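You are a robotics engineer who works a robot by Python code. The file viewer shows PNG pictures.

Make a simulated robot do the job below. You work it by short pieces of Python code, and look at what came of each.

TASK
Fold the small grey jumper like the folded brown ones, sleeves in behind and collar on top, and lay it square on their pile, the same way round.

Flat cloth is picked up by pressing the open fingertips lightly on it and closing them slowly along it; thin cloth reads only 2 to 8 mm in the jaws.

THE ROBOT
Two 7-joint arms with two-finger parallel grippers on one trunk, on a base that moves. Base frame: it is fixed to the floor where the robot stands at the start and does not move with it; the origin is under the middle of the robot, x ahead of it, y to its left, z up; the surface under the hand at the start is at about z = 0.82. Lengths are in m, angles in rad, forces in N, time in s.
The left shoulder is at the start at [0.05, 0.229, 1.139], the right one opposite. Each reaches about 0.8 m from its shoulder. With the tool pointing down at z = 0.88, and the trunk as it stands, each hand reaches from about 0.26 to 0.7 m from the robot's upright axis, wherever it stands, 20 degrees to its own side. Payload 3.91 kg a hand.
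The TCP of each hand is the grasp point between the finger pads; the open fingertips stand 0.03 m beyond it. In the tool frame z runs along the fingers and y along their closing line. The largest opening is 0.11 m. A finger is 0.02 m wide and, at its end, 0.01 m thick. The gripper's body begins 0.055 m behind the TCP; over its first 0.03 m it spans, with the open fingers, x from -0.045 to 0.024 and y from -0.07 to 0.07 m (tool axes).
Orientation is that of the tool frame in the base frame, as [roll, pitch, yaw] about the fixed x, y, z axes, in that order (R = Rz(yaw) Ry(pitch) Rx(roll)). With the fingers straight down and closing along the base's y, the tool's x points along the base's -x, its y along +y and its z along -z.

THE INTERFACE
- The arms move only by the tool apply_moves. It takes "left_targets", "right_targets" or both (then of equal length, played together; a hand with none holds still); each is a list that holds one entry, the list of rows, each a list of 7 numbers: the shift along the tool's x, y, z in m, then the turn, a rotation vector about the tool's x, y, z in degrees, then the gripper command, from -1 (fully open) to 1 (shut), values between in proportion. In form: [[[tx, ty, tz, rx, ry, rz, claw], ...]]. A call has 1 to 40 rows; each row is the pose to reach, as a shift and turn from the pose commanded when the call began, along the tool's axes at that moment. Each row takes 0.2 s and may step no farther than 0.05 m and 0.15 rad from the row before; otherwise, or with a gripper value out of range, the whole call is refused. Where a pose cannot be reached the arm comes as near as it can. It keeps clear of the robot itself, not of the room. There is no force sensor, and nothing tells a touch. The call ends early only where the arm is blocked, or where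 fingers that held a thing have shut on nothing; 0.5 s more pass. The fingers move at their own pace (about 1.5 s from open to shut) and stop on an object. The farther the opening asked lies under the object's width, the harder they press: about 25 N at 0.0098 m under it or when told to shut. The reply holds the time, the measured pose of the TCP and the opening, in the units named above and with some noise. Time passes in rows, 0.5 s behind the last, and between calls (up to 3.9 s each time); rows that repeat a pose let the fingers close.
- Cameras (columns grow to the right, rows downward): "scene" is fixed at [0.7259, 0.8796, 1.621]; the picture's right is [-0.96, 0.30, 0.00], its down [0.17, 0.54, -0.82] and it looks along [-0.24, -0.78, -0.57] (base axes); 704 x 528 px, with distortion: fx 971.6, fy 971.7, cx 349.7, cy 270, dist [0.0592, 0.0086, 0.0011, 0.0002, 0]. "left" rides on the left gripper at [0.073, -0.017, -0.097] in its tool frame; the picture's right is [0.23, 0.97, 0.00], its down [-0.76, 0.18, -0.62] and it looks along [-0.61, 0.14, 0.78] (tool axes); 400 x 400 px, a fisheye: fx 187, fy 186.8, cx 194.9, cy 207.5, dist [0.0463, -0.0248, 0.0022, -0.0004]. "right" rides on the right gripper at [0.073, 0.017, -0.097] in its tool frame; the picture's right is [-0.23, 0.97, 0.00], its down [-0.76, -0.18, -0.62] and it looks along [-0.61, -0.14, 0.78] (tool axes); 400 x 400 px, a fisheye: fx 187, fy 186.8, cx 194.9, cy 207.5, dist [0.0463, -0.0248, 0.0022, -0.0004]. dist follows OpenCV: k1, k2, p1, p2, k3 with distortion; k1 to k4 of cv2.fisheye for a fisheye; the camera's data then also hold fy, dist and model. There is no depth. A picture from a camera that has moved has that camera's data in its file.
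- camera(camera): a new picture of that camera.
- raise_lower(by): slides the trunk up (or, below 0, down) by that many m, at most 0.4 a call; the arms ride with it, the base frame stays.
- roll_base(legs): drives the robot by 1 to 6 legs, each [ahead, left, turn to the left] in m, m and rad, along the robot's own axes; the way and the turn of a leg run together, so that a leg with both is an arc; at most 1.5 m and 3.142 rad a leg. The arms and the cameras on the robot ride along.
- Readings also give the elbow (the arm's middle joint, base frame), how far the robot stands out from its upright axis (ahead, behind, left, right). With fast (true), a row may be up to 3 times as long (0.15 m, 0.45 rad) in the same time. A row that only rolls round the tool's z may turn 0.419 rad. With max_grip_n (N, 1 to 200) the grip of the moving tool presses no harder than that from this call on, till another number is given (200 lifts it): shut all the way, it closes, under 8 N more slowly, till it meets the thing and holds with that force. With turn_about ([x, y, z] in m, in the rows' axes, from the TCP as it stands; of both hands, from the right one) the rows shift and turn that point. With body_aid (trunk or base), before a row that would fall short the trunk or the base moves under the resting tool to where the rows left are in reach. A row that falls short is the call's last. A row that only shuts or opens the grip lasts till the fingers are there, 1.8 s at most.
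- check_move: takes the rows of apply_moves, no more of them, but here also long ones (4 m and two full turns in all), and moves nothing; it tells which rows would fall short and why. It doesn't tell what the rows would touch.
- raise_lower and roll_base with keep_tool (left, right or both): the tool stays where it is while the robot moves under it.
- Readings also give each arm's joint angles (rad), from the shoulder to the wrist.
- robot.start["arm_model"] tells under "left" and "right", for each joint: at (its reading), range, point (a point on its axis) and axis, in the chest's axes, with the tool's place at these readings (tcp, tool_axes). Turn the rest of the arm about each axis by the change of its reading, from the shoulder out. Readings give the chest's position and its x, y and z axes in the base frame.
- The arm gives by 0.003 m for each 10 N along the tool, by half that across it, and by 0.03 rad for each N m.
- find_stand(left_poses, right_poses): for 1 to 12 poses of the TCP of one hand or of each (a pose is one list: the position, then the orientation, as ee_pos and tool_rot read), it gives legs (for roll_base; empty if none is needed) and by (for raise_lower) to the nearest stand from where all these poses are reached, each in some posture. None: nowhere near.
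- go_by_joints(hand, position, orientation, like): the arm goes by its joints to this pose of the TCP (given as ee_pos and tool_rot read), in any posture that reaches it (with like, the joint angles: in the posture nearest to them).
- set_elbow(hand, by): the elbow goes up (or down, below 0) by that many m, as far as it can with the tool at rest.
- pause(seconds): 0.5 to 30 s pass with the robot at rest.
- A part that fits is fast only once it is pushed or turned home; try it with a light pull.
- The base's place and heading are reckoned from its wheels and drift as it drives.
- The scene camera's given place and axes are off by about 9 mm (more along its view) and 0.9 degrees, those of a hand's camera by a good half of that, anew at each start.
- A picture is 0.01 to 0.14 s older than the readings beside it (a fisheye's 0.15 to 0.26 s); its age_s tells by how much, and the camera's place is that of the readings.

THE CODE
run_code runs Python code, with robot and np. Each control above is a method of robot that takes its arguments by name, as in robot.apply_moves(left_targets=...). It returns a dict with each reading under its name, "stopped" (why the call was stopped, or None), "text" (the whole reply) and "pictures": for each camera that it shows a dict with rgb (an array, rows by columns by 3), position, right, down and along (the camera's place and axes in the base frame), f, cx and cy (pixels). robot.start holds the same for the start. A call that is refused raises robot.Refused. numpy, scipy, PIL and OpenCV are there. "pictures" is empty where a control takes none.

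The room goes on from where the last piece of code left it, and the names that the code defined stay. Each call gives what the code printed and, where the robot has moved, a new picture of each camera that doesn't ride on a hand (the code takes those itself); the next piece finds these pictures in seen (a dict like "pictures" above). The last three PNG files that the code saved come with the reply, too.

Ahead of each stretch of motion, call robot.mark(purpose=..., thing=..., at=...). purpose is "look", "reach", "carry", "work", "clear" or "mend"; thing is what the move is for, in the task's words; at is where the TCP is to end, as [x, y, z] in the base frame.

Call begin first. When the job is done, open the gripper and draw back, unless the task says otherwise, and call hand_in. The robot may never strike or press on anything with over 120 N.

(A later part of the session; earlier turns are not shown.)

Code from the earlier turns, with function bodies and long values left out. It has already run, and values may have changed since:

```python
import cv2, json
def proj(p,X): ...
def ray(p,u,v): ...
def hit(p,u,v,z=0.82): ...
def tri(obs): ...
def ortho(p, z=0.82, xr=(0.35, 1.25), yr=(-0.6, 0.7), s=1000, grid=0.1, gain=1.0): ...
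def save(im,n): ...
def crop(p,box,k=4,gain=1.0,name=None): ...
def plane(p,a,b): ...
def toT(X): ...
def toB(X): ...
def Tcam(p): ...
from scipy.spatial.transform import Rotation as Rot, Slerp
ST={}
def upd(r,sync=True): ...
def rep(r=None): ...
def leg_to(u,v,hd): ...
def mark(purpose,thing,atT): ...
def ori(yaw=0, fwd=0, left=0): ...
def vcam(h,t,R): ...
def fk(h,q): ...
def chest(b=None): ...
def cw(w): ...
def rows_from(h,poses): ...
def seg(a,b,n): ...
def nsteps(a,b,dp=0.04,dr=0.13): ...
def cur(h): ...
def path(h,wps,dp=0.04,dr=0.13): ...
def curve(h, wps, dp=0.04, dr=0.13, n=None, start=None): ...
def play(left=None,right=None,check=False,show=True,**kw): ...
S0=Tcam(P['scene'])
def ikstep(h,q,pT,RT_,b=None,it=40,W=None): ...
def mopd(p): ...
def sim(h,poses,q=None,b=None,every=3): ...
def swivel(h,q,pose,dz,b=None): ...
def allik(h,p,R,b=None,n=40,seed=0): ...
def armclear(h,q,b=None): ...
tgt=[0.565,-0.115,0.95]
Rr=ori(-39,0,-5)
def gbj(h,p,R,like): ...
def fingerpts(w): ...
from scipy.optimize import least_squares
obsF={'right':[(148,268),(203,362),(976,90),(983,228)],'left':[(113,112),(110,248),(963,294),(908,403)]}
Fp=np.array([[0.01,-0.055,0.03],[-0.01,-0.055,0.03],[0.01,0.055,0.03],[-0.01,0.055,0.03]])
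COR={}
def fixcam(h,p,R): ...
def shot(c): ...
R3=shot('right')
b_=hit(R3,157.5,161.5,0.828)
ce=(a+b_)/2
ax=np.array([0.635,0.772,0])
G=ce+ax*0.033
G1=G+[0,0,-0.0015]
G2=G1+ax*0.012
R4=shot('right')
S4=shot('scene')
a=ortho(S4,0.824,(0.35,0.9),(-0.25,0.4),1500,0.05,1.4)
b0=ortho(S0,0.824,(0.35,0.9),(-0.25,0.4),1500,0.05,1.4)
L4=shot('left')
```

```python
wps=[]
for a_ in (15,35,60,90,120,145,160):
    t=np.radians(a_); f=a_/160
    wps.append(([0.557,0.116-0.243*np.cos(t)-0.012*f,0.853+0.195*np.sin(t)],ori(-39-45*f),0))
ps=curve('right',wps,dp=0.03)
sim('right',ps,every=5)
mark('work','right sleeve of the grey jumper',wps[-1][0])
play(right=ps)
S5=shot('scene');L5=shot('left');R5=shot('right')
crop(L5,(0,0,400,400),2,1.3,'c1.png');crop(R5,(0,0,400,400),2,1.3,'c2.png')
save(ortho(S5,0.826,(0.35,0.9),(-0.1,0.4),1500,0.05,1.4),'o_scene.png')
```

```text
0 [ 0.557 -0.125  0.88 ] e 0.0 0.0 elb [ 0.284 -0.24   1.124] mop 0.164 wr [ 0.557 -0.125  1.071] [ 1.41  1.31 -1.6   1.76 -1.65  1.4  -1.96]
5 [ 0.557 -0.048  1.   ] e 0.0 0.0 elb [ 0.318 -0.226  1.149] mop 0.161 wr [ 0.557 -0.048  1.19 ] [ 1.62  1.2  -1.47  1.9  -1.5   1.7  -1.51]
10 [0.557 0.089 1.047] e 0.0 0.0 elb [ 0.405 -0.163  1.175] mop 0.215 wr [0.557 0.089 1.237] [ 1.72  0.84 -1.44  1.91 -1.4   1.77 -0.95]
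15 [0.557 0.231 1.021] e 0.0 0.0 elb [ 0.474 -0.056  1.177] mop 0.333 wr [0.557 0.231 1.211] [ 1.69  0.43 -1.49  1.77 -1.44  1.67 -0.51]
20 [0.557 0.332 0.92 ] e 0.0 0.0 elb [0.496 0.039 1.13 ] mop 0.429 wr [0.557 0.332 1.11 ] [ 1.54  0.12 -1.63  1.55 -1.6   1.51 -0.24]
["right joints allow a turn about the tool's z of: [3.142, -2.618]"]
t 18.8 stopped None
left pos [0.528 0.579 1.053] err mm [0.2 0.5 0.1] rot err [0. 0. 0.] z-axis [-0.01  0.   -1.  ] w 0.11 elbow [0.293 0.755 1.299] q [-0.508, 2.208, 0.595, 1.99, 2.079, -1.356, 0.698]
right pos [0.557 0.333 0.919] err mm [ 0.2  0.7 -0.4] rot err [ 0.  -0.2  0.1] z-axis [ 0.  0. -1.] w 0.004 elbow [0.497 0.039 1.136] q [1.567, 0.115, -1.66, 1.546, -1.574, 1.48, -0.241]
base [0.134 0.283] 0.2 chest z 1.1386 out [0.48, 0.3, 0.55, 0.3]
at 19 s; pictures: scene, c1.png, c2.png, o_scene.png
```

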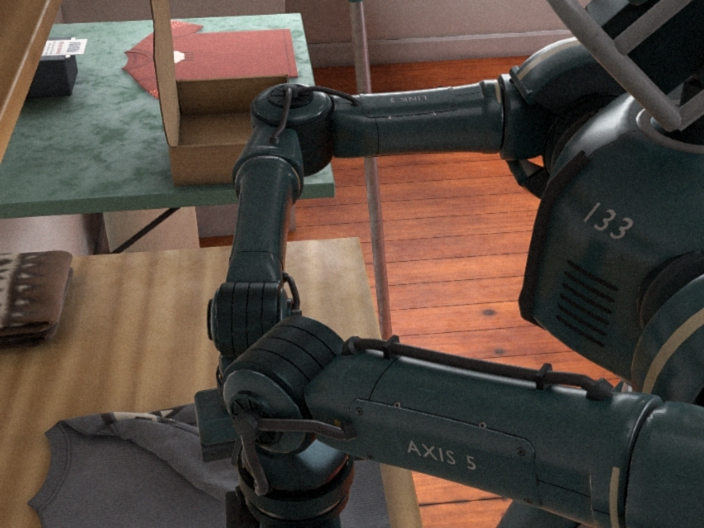

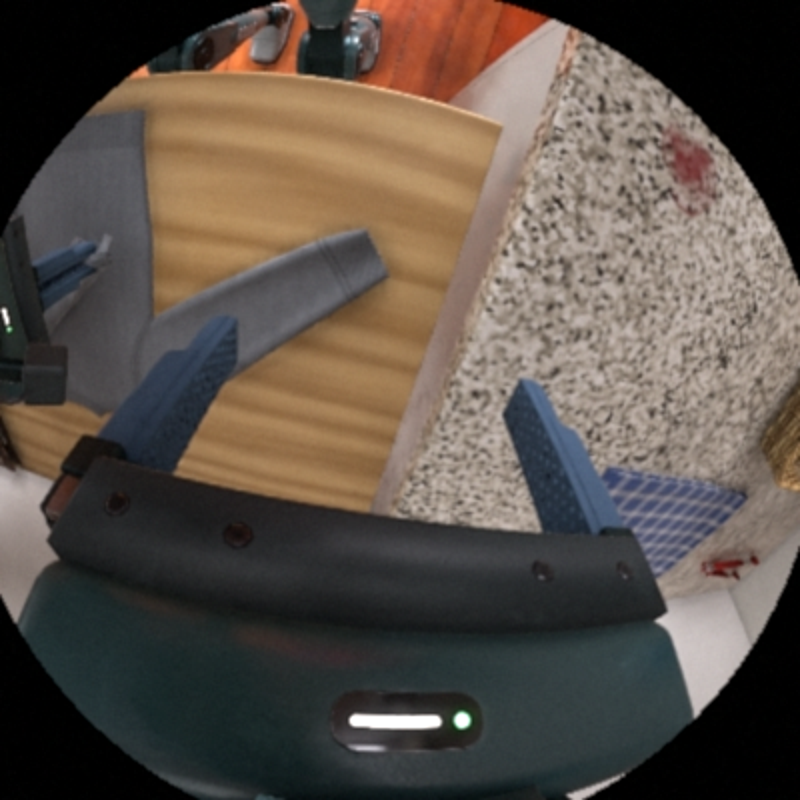

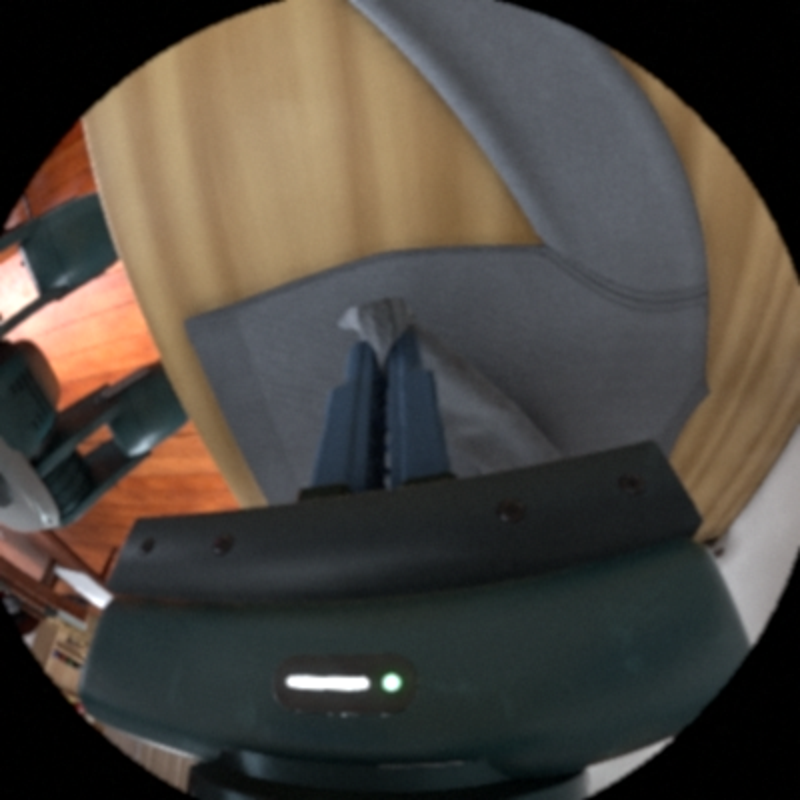

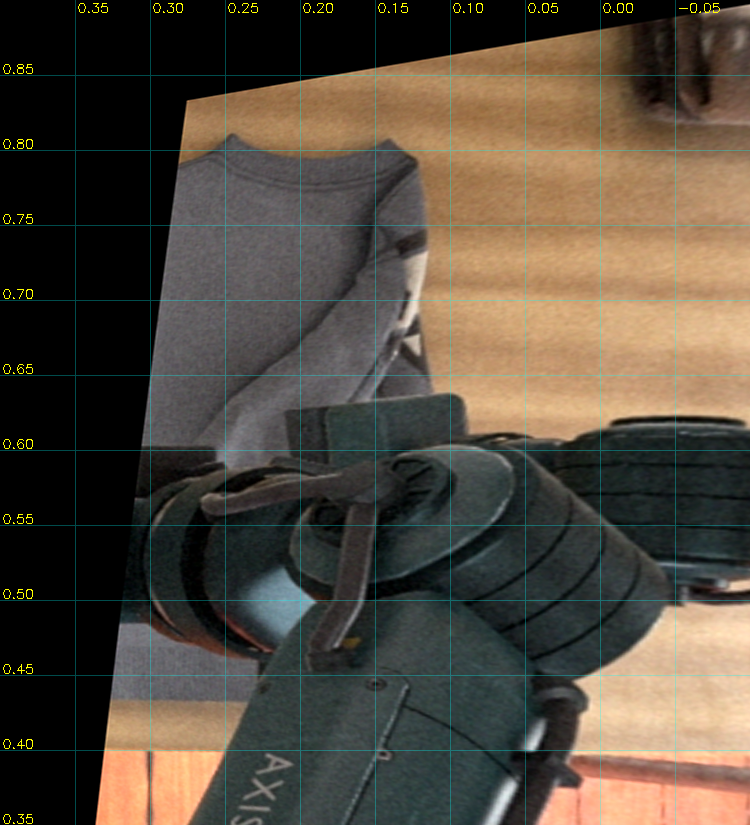

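```python
qL=np.array(ST['r']['left_joint angles'])
def occl(h,q,b=None):
    c,C=chest(b); p,R,pts,_=fk(h,q); pts=pts@C.T+c; p=c+C@p
    return [proj(S0,x).round() for x in (pts[3],pts[5],p)]
for tgtL,RL in (([0.49,0.55,0.98],ori(-30,30,-15)),([0.47,0.56,1.0],ori(0,25,-10)),([0.45,0.56,0.98],ori(20,20,-10))):
    print(tgtL)
    sols=[s for s in allik('left',tgtL,RL,n=60) if s[0][1]<1.57 and s[0][5]<0 and s[0][2]<0]
    for q,pts in sorted(sols,key=lambda a:a[0][0]):
        cl=[armclear('left',qL+(q-qL)*f) for f in np.linspace(0,1,21)]
        print('  ',q.round(2),pts[3],pts[5],'shelf',min(c[1] for c in cl),'tcp z',round(min(c[3][2] for c in cl),3),round(max(c[3][2] for c in cl),3),'v',round(min(c[3][1] for c in cl),3),round(max(c[3][1] for c in cl),3),occl('left',q))
```

```text
[0.49, 0.55, 0.98]
[0.47, 0.56, 1.0]
[0.45, 0.56, 0.98]
at 19 s; pictures: none, as the robot has not moved
```

```python
gridJ=np.array([[u,v,0.826] for u in np.linspace(0.42,0.8,14) for v in np.linspace(0.05,0.3,10)])
def spheres(h,q,b=None):
    c,C=chest(b); p,R,pts,_=fk(h,q); pts=pts@C.T+c; p=c+C@p; R=C@R; S=[]
    for a,bb,r0,r1 in((pts[1],pts[3],0.06,0.06),(pts[3],pts[5],0.055,0.045),(pts[5],p-R[:,2]*0.08,0.045,0.045)):
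        for f in np.linspace(0,1,8): S.append((a*(1-f)+bb*f,r0*(1-f)+r1*f))
    for y in(-0.04,0.04): S.append((p+R@np.array([-0.01,y,-0.085]),0.038))
    S.append((p+R@np.array([0.08,0.017 if h=='right' else -0.017,-0.105]),0.025))
    return S
def hidden(h,q,b=None):
    o=S0['position']; d=gridJ-o; d/=np.linalg.norm(d,axis=1)[:,None]; hid=np.zeros(len(d),bool)
    for x,r in spheres(h,q,b): hid|=np.linalg.norm(np.cross(d,x-o),axis=1)<r
    return round(hid.mean(),2)
for tgtL,RL in (([0.52,0.58,0.94],ori(0,0,-10)),([0.53,0.57,0.95],ori(-30,10,-25)),([0.55,0.56,0.96],ori(30,0,-30)),([0.55,0.55,0.95],ori(-40,0,-35)),([0.56,0.56,0.98],ori(-40,10,-35)),([0.56,0.58,0.98],ori(-40,10,-20))):
    print(tgtL)
    sols=[s for s in allik('left',tgtL,RL,n=50) if s[0][1]<1.57 and s[0][5]<0 and s[0][2]<0]
    for q,pts in sorted(sols,key=lambda a:a[0][0])[::2]:
        cl=[armclear('left',qL+(q-qL)*f) for f in np.linspace(0,1,21)]
        print('  ',q.round(2),pts[3],pts[5],'shelf',min(c[1] for c in cl),'tcp z',round(min(c[3][2] for c in cl),3),round(max(c[3][2] for c in cl),3),'v',round(min(c[3][1] for c in cl),3),round(max(c[3][1] for c in cl),3),hidden('left',q))
```

```text
[0.52, 0.58, 0.94]
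   [ 0.56  0.97 -0.34  2.05  1.37 -1.94  0.72] [0.296 0.764 0.995] [0.52  0.613 1.127] shelf 0.125 tcp z 0.94 1.054 v 0.578 0.693 0.01
   [ 1.02  1.24 -0.98  2.05  1.58 -1.59  0.76] [0.288 0.8   1.088] [0.52  0.613 1.127] shelf 0.125 tcp z 0.94 1.055 v 0.578 0.695 0.01
   [ 1.92  1.27 -2.01  2.05  1.74 -1.31  0.73] [0.29  0.803 1.168] [0.52  0.613 1.127] shelf 0.125 tcp z 0.938 1.058 v 0.578 0.704 0.01
[0.53, 0.57, 0.95]
   [ 1.1   1.41 -1.13  2.08  1.75 -1.19  0.08] [0.247 0.816 1.116] [0.498 0.65  1.119] shelf 0.125 tcp z 0.95 1.055 v 0.57 0.683 0.0
[0.55, 0.56, 0.96]
   [ 0.57  0.93 -0.27  1.88  1.61 -1.79  1.16] [0.302 0.759 0.99 ] [0.55  0.655 1.125] shelf 0.125 tcp z 0.959 1.058 v 0.56 0.688 0.0
   [ 0.63  1.03 -0.4   1.88  1.68 -1.68  1.15] [0.297 0.774 1.015] [0.55  0.655 1.125] shelf 0.125 tcp z 0.96 1.058 v 0.56 0.685 0.0
[0.55, 0.55, 0.95]
   [ 0.51  0.92 -0.24  1.87  1.64 -1.73 -0.1 ] [0.295 0.755 0.98 ] [0.55  0.659 1.106] shelf 0.125 tcp z 0.95 1.057 v 0.55 0.684 0.0
   [ 0.94  1.23 -0.92  1.87  1.92 -1.35 -0.17] [0.286 0.8   1.079] [0.55  0.659 1.106] shelf 0.125 tcp z 0.95 1.056 v 0.55 0.683 0.0
[0.56, 0.56, 0.98]
   [ 0.46  0.9  -0.09  1.94  1.57 -1.7  -0.11] [0.289 0.754 0.974] [0.529 0.668 1.133] shelf 0.125 tcp z 0.979 1.059 v 0.56 0.677 0.0
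   [ 1.55  1.37 -1.56  1.94  2.02 -1.1  -0.25] [0.265 0.812 1.137] [0.529 0.668 1.133] shelf 0.125 tcp z 0.98 1.061 v 0.56 0.691 0.0
[0.56, 0.58, 0.98]
   [ 0.58  0.93 -0.2   1.98  1.41 -1.83 -0.06] [0.303 0.759 0.992] [0.528 0.645 1.156] shelf 0.125 tcp z 0.977 1.059 v 0.578 0.692 0.01
   [ 1.31  1.32 -1.21  1.98  1.73 -1.34 -0.06] [0.278 0.808 1.12 ] [0.528 0.645 1.156] shelf 0.125 tcp z 0.979 1.061 v 0.578 0.698 0.01
at 19 s; pictures: none, as the robot has not moved
```

```python
tgtL=[0.55,0.565,0.95];RL=ori(25,0,-18)
qq,ep,er,pts=ikstep('left',[1.4,1.25,-1.4,2.0,1.8,-1.35,1.1],tgtL,RL); print(qq,ep,hidden('left',qq))
mark('reach','left sleeve of the grey jumper',tgtL)
gbj('left',tgtL,RL,qq)
S5=shot('scene');L5=shot('left')
crop(L5,(0,0,400,400),2,1.3,'c1.png');crop(S5,(20,330,440,528),3,1.5,'c2.png')
save(ortho(S5,0.826,(0.35,0.9),(-0.1,0.4),1500,0.05,1.4),'o_scene.png')
```

```text
[ 1.414  1.229 -1.41   1.923  1.771 -1.403  1.105] 2.5571914288930354e-06 0.01
t 22.8 stopped None
left pos [0.55  0.566 0.95 ] err mm [0. 0. 0.] rot err [0. 0. 0.] z-axis [ 0.   -0.3  -0.95] w 0.11 elbow [0.305 0.798 1.118] q [1.365, 1.227, -1.354, 1.925, 1.754, -1.419, 1.108]
right pos [0.557 0.333 0.919] err mm [ 0.2  0.4 -0.2] rot err [ 0.  -0.2  0.2] z-axis [ 0.  0. -1.] w 0.004 elbow [0.497 0.039 1.136] q [1.567, 0.115, -1.66, 1.546, -1.574, 1.48, -0.243]
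base [0.134 0.283] 0.2 chest z 1.1395 out [0.48, 0.3, 0.58, 0.3]
at 23 s; pictures: scene, c1.png, c2.png, o_scene.png
```

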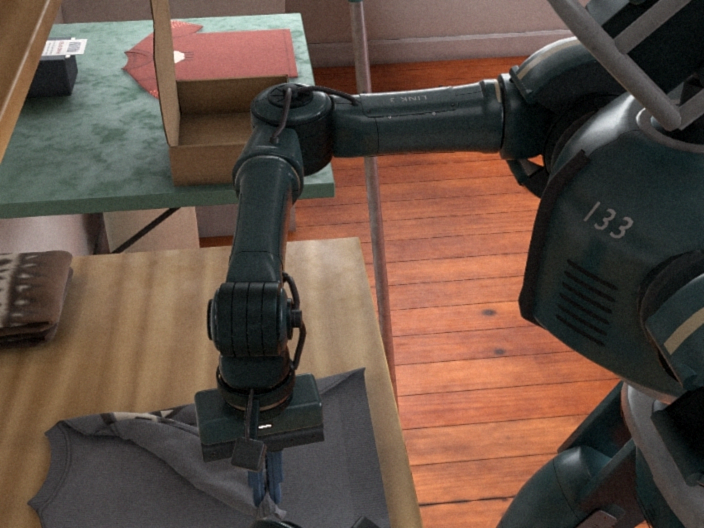

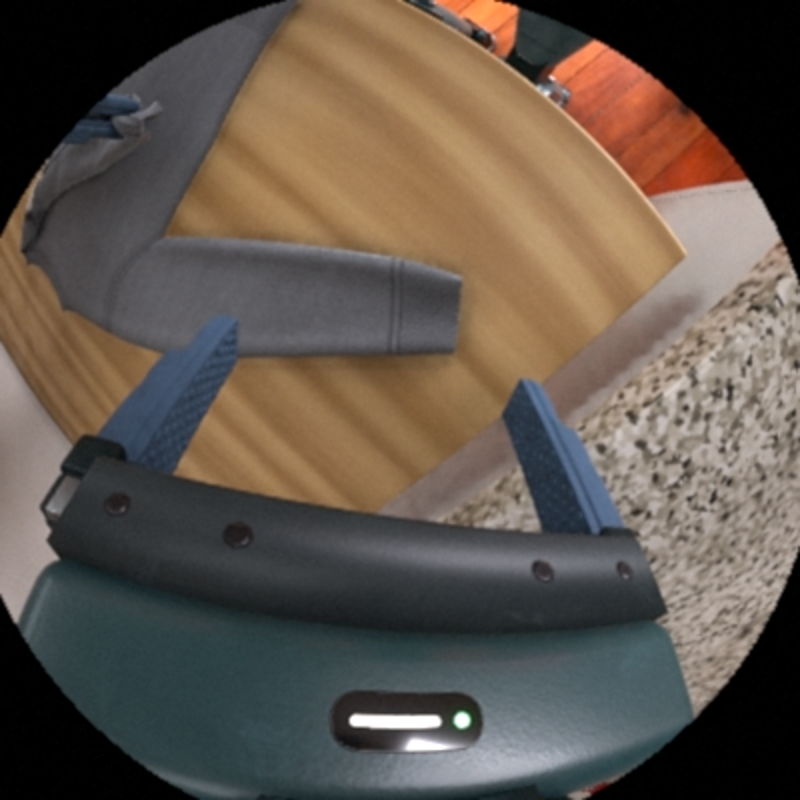

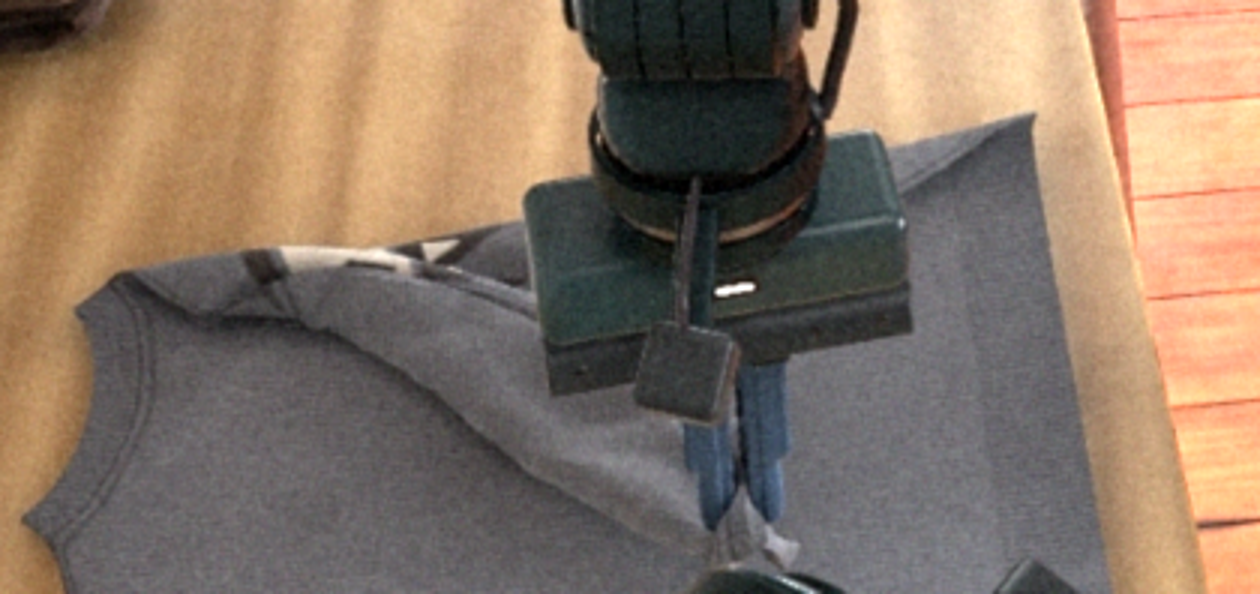

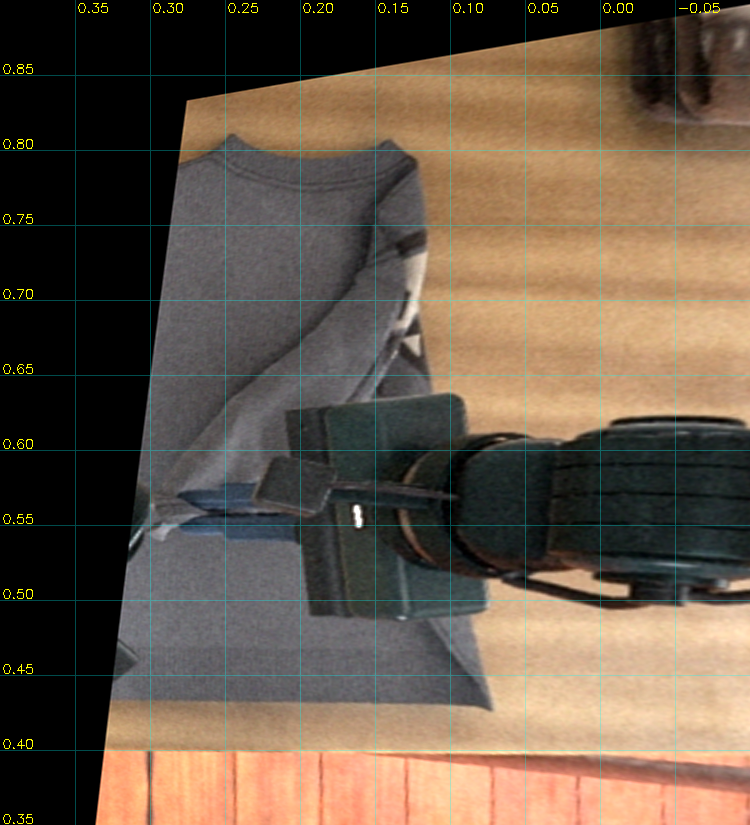

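```python
wps=[([0.525,0.285,0.905],ori(-88),0),([0.50,0.24,0.885],ori(-90),0),([0.492,0.207,0.863],ori(-90),0)]
ps=curve('right',wps,dp=0.025); sim('right',ps,every=4)
mark('work','right sleeve of the grey jumper',wps[-1][0])
play(right=ps)
S5=shot('scene');R5=shot('right')
crop(R5,(0,0,400,400),2,1.3,'c1.png');crop(S5,(20,330,440,528),3,1.5,'c2.png')
save(ortho(S5,0.826,(0.35,0.9),(-0.1,0.4),1500,0.05,1.4),'o_scene.png')
```

```text
0 [0.544 0.315 0.915] e 0.0 0.0 elb [0.495 0.02  1.135] mop 0.411 wr [0.544 0.315 1.105] [ 1.56  0.18 -1.67  1.65 -1.59  1.47 -0.18]
4 [0.501 0.243 0.887] e 0.0 0.0 elb [ 0.478 -0.053  1.124] mop 0.336 wr [0.501 0.243 1.077] [ 1.53  0.42 -1.74  1.96 -1.68  1.42 -0.01]
6 [0.492 0.207 0.863] e 0.0 0.0 elb [ 0.462 -0.086  1.115] mop 0.3 wr [0.492 0.207 1.053] [ 1.5   0.53 -1.79  2.04 -1.75  1.38 -0.03]
["right joints allow a turn about the tool's z of: [3.316, -2.967]"]
t 24.7 stopped None
left pos [0.55  0.566 0.95 ] err mm [-0.1  0.4 -0.3] rot err [-0.1 -0.   0. ] z-axis [ 0.   -0.31 -0.95] w 0.11 elbow [0.305 0.799 1.116] q [1.368, 1.227, -1.349, 1.925, 1.758, -1.426, 1.11]
right pos [0.492 0.207 0.863] err mm [-0.1  0.5  0.3] rot err [-0.   0.1  0.3] z-axis [-0. -0. -1.] w 0.004 elbow [ 0.464 -0.084  1.117] q [1.517, 0.531, -1.796, 2.046, -1.728, 1.368, -0.037]
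base [0.134 0.283] 0.2 chest z 1.1367 out [0.46, 0.3, 0.58, 0.43]
at 25 s; pictures: scene, c1.png, c2.png, o_scene.png
```

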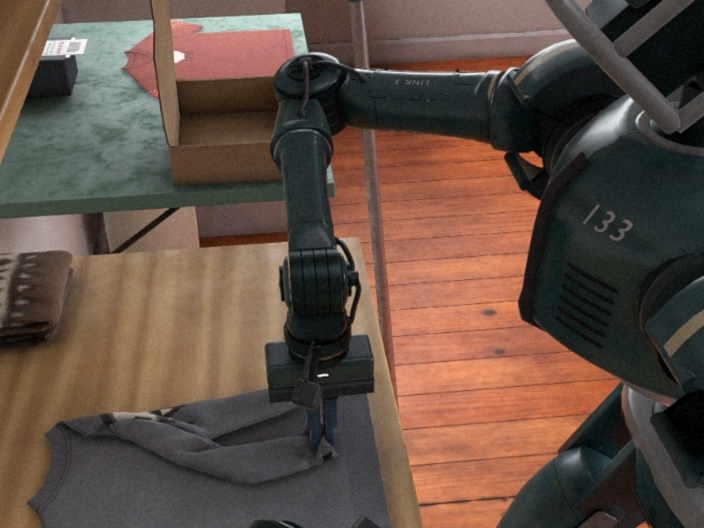

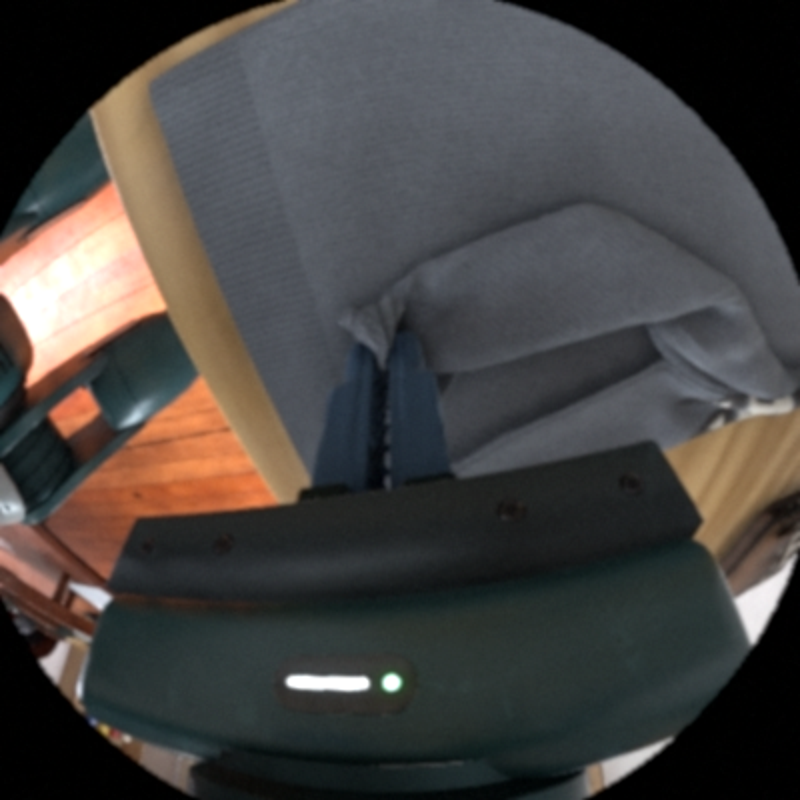

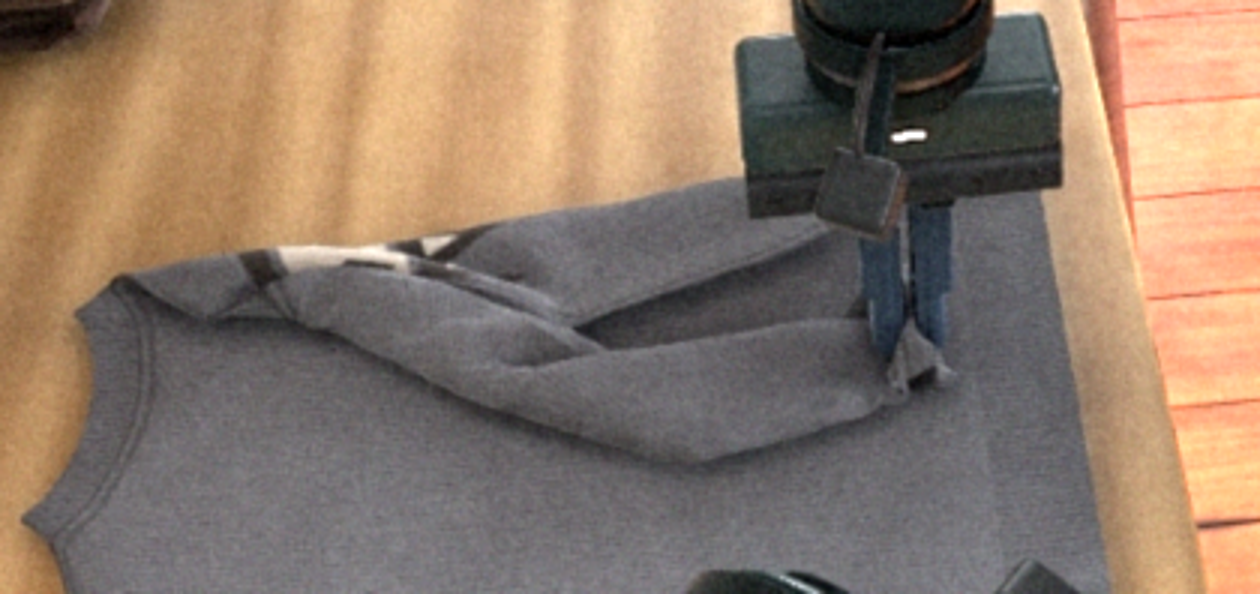

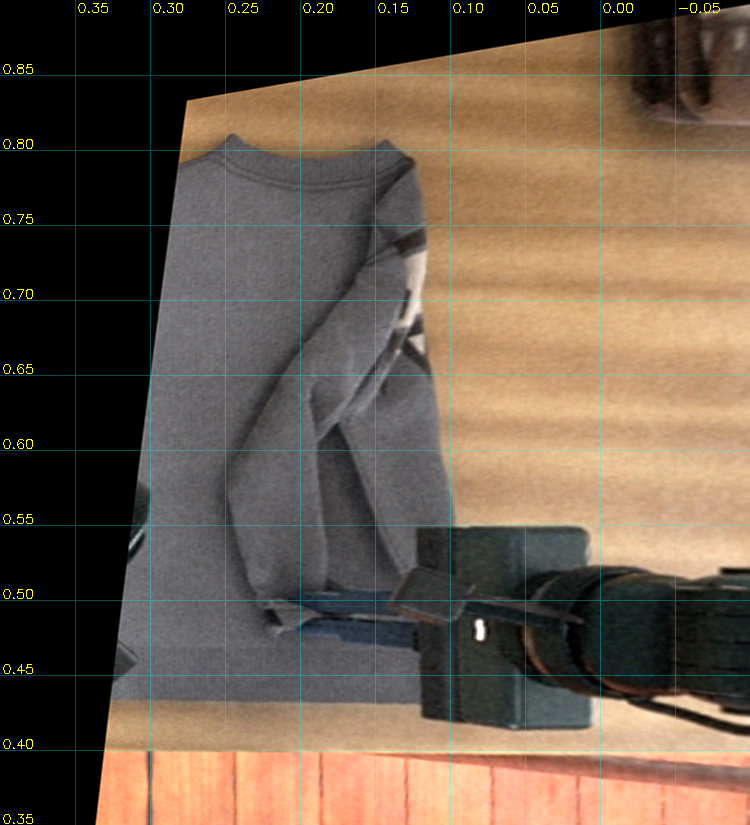

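```python
p=ST['right'][0]
mark('clear','right sleeve of the grey jumper',[0.49,0.207,0.9])
ps=seg(cur('right'),(p+[-0.004,0,0.002],ori(-90),0.035),3)
play(right=ps,show=False)
mark('reach','right hem corner of the grey jumper',[0.46,0.09,0.9])
ps=curve('right',[(p+[-0.004,0,0.035],ori(-88),0.04),([0.47,0.14,0.915],ori(-40),0.04),([0.46,0.09,0.90],ori(0),0.04)],dp=0.03,dr=0.145); sim('right',ps,every=4)
play(right=ps)
S5=shot('scene');R5=shot('right')
crop(R5,(0,0,400,400),2,1.3,'c1.png');crop(S5,(180,330,420,490),5,1.5,'c2.png')
save(ortho(R5,0.826,(0.38,0.62),(0.0,0.28),3500,0.02,1.5),'o_right.png')
```

```text
["right joints allow a turn about the tool's z of: [3.142, -2.967]"]
0 [0.488 0.207 0.894] e 0.0 0.0 elb [ 0.462 -0.089  1.133] mop 0.298 wr [0.488 0.207 1.084] [ 1.57  0.54 -1.75  2.08 -1.66  1.41 -0.05]
4 [0.477 0.168 0.913] e 0.0 0.0 elb [ 0.438 -0.127  1.147] mop 0.255 wr [0.477 0.168 1.103] [ 1.63  0.69 -1.75  2.19 -1.62  1.43 -0.65]
8 [0.466 0.12  0.913] e 0.0 0.0 elb [ 0.4   -0.17   1.148] mop 0.206 wr [0.466 0.12  1.103] [ 1.64  0.87 -1.78  2.29 -1.64  1.42 -1.3 ]
11 [0.46 0.09 0.9 ] e 0.0 0.0 elb [ 0.374 -0.193  1.144] mop 0.182 wr [0.46 0.09 1.09] [ 1.64  0.99 -1.83  2.32 -1.68  1.4  -1.8 ]
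["right joints allow a turn about the tool's z of: [4.712, -1.222]"]
t 28.3 stopped None
left pos [0.549 0.566 0.95 ] err mm [-0.2 -0.   0.1] rot err [0. 0. 0.] z-axis [ 0.   -0.3  -0.95] w 0.11 elbow [0.305 0.799 1.119] q [1.363, 1.227, -1.353, 1.925, 1.754, -1.419, 1.107]
right pos [0.46 0.09 0.9 ] err mm [ 0.3 -0.3 -0.3] rot err [ 0.2 -0.1  0.1] z-axis [ 0.  0. -1.] w 0.0389 elbow [ 0.373 -0.194  1.141] q [1.604, 0.991, -1.806, 2.32, -1.702, 1.403, -1.803]
base [0.134 0.283] 0.2 chest z 1.1396 out [0.46, 0.3, 0.58, 0.54]
at 28 s; pictures: scene, c1.png, c2.png, o_right.png
```

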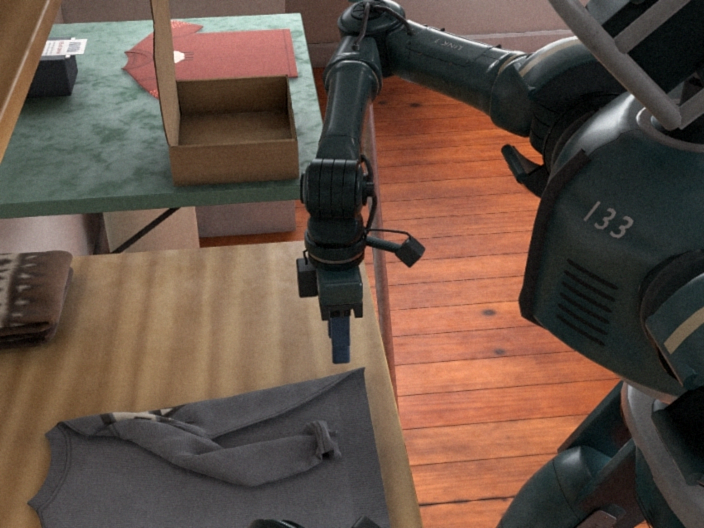

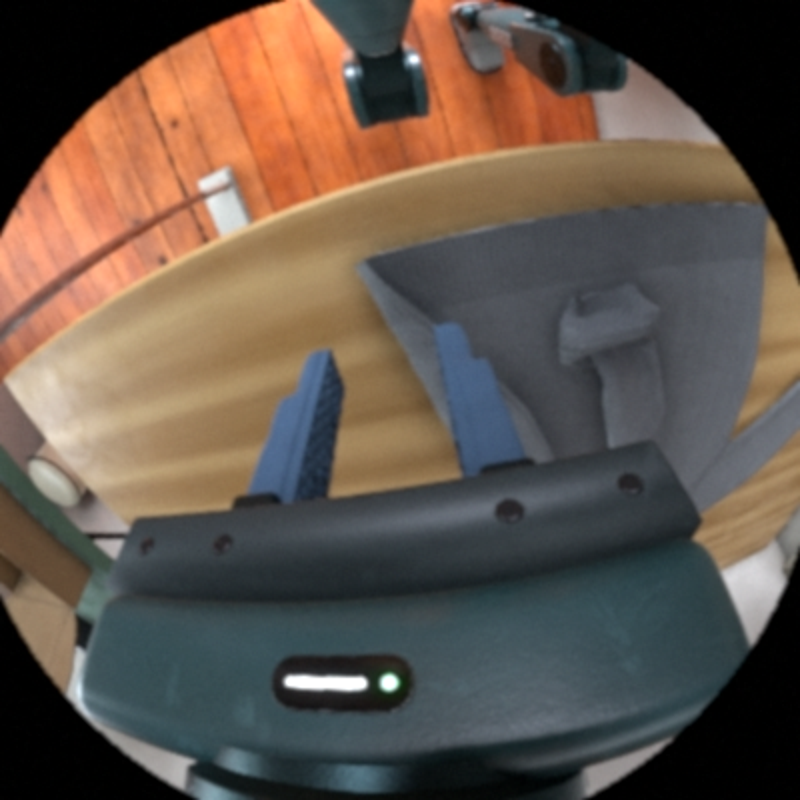

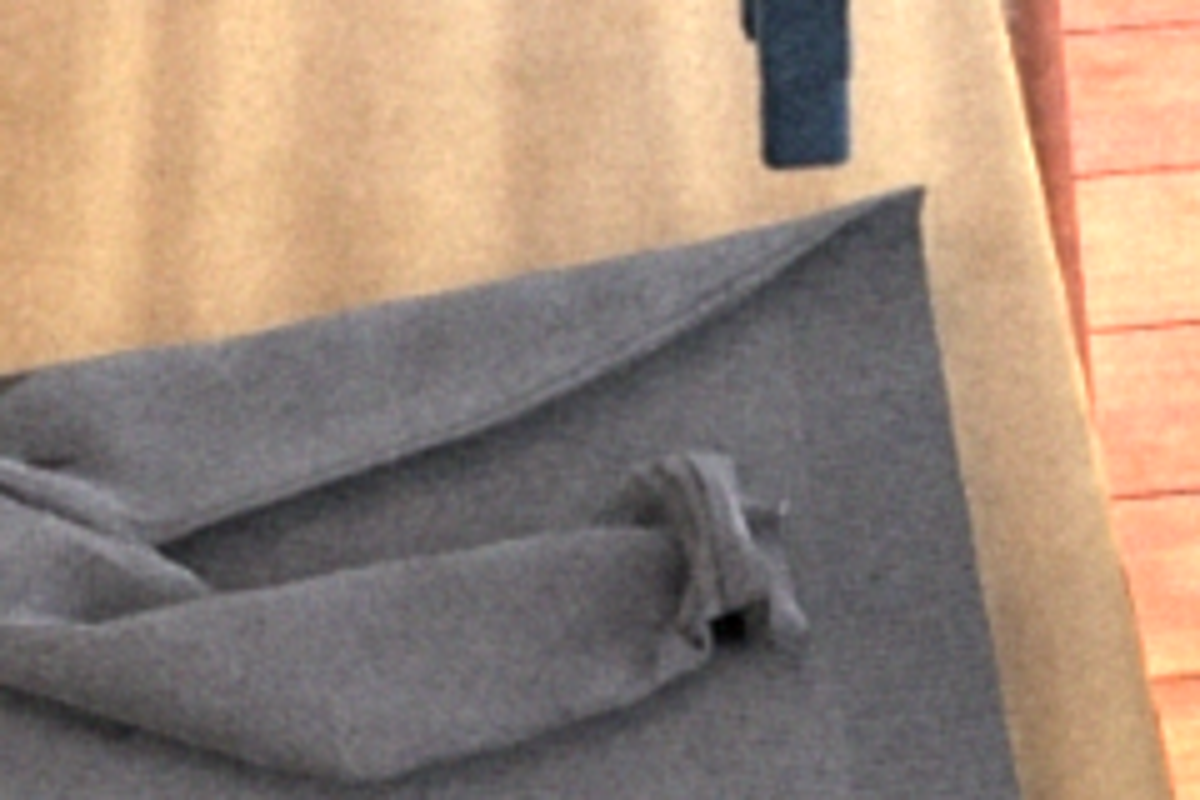

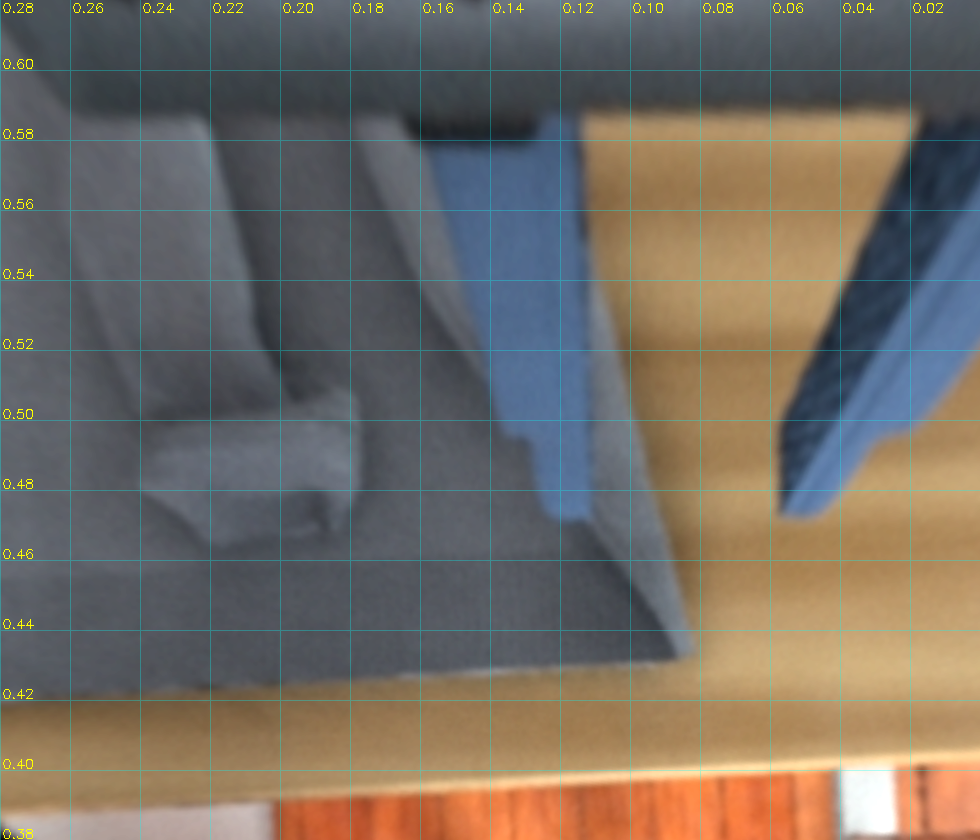

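```python
def shot(c):
    r=robot.camera(camera=c); p=Tcam(r['pictures'][c])
    if c!='scene': p=fixcam(c,p,ST[c+'_m'][1])
    return p
S5=shot('scene');R5=shot('right')
crop(R5,(150,90,330,250),6,1.5,'c1.png')
save(ortho(R5,0.824,(0.38,0.62),(0.0,0.28),3500,0.02,1.5),'o_right.png')
# scene offset from the fingertips
t,R=ST['right_m']; box=(310,330,380,400);k=12
im=np.array(crop(S5,box,k,1.6))
for s,F in fingerpts(0.039).items():
    for a in proj(S5,np.r_[F,[[-0.01,s*0.0295,0.03]]]@R.T+t): cv2.circle(im,(int((a[0]+.5-box[0])*k),int((a[1]+.5-box[1])*k)),3,(255,0,0) if s>0 else (0,255,0),-1)
save(im,'c3.png')
```

```text
at 28 s; pictures: c1.png, o_right.png, c3.png
```

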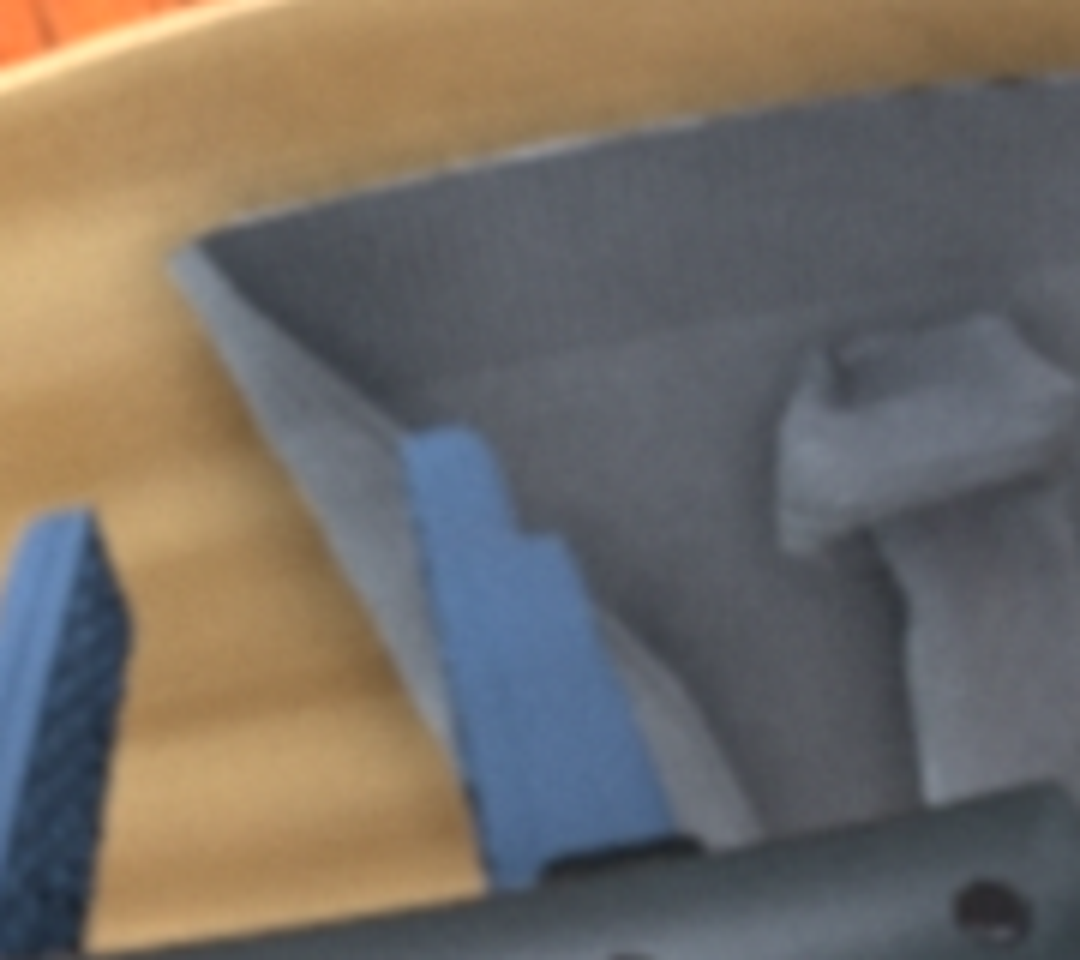

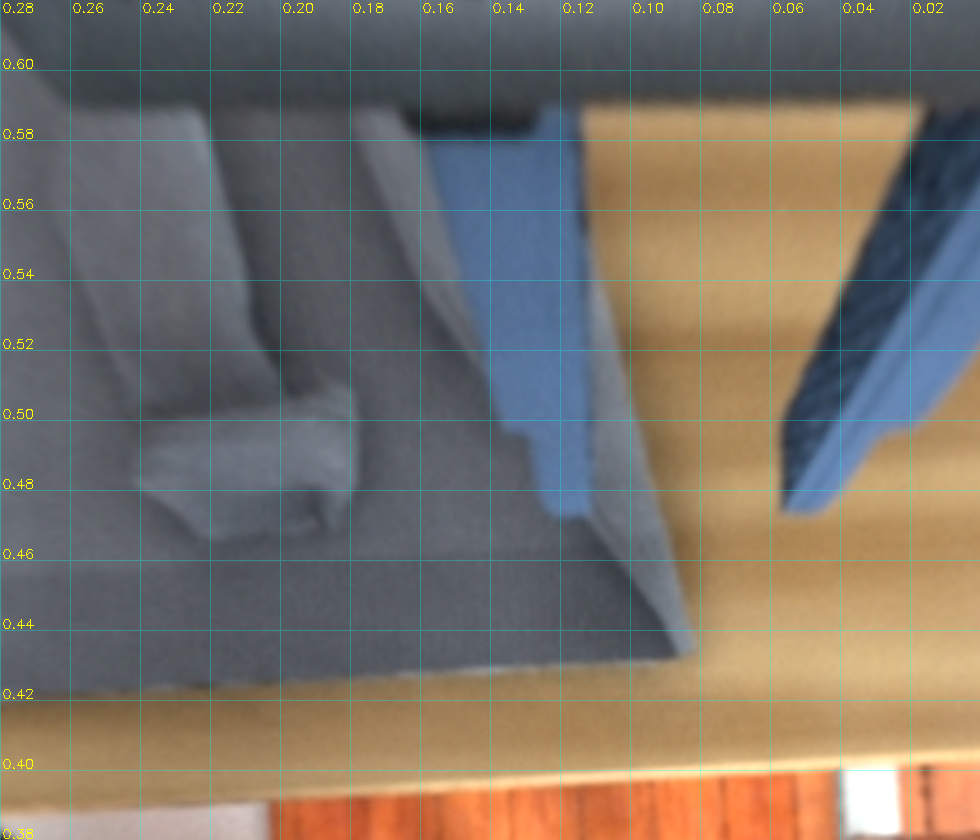

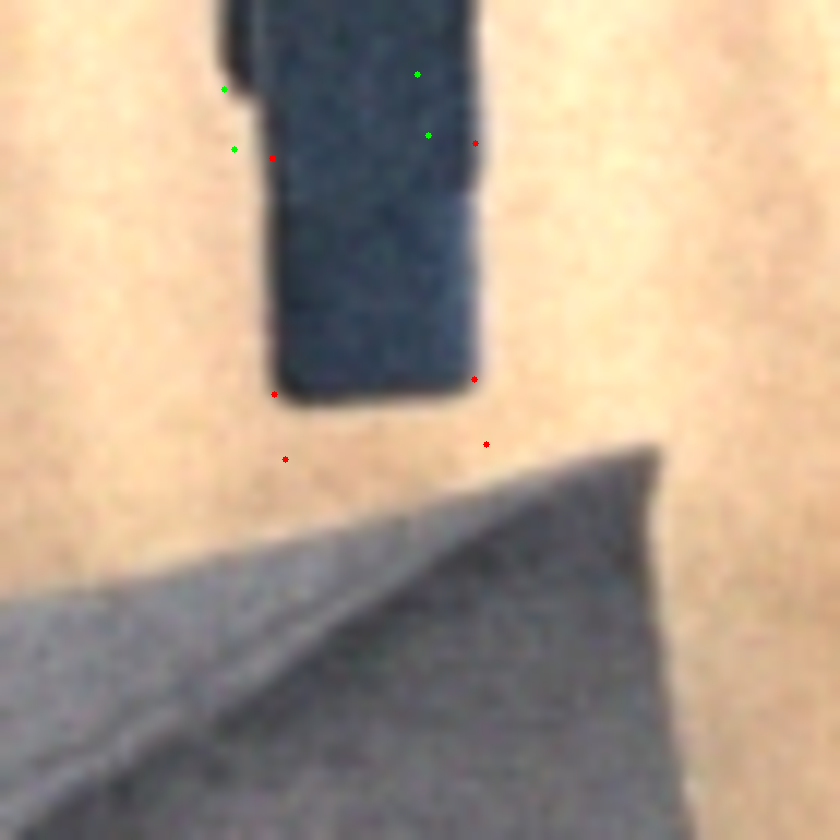

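```python
def settle():
    r=robot.pause(seconds=0.5); upd(r,sync=False); return r
settle(); rep()
S5=shot('scene');R5=shot('right'); print(R5['age_s'])
crop(R5,(150,90,330,250),6,1.5,'c1.png')
save(ortho(R5,0.824,(0.38,0.62),(0.0,0.28),3500,0.02,1.5),'o_right.png')
```

```text
t 28.8 stopped None
left pos [0.55  0.566 0.95 ] err mm [-0.1  0.1 -0.1] rot err [0. 0. 0.] z-axis [ 0.   -0.3  -0.95] w 0.11 elbow [0.305 0.799 1.119] q [1.363, 1.227, -1.353, 1.925, 1.754, -1.419, 1.107]
right pos [0.46 0.09 0.9 ] err mm [ 0.4  0.1 -0.1] rot err [ 0.1 -0.1 -0.1] z-axis [ 0.  0. -1.] w 0.0389 elbow [ 0.374 -0.193  1.141] q [1.604, 0.99, -1.805, 2.32, -1.702, 1.405, -1.798]
base [0.134 0.283] 0.2 chest z 1.1396 out [0.46, 0.3, 0.58, 0.54]
0.221
at 29 s; pictures: scene, c1.png, o_right.png
```

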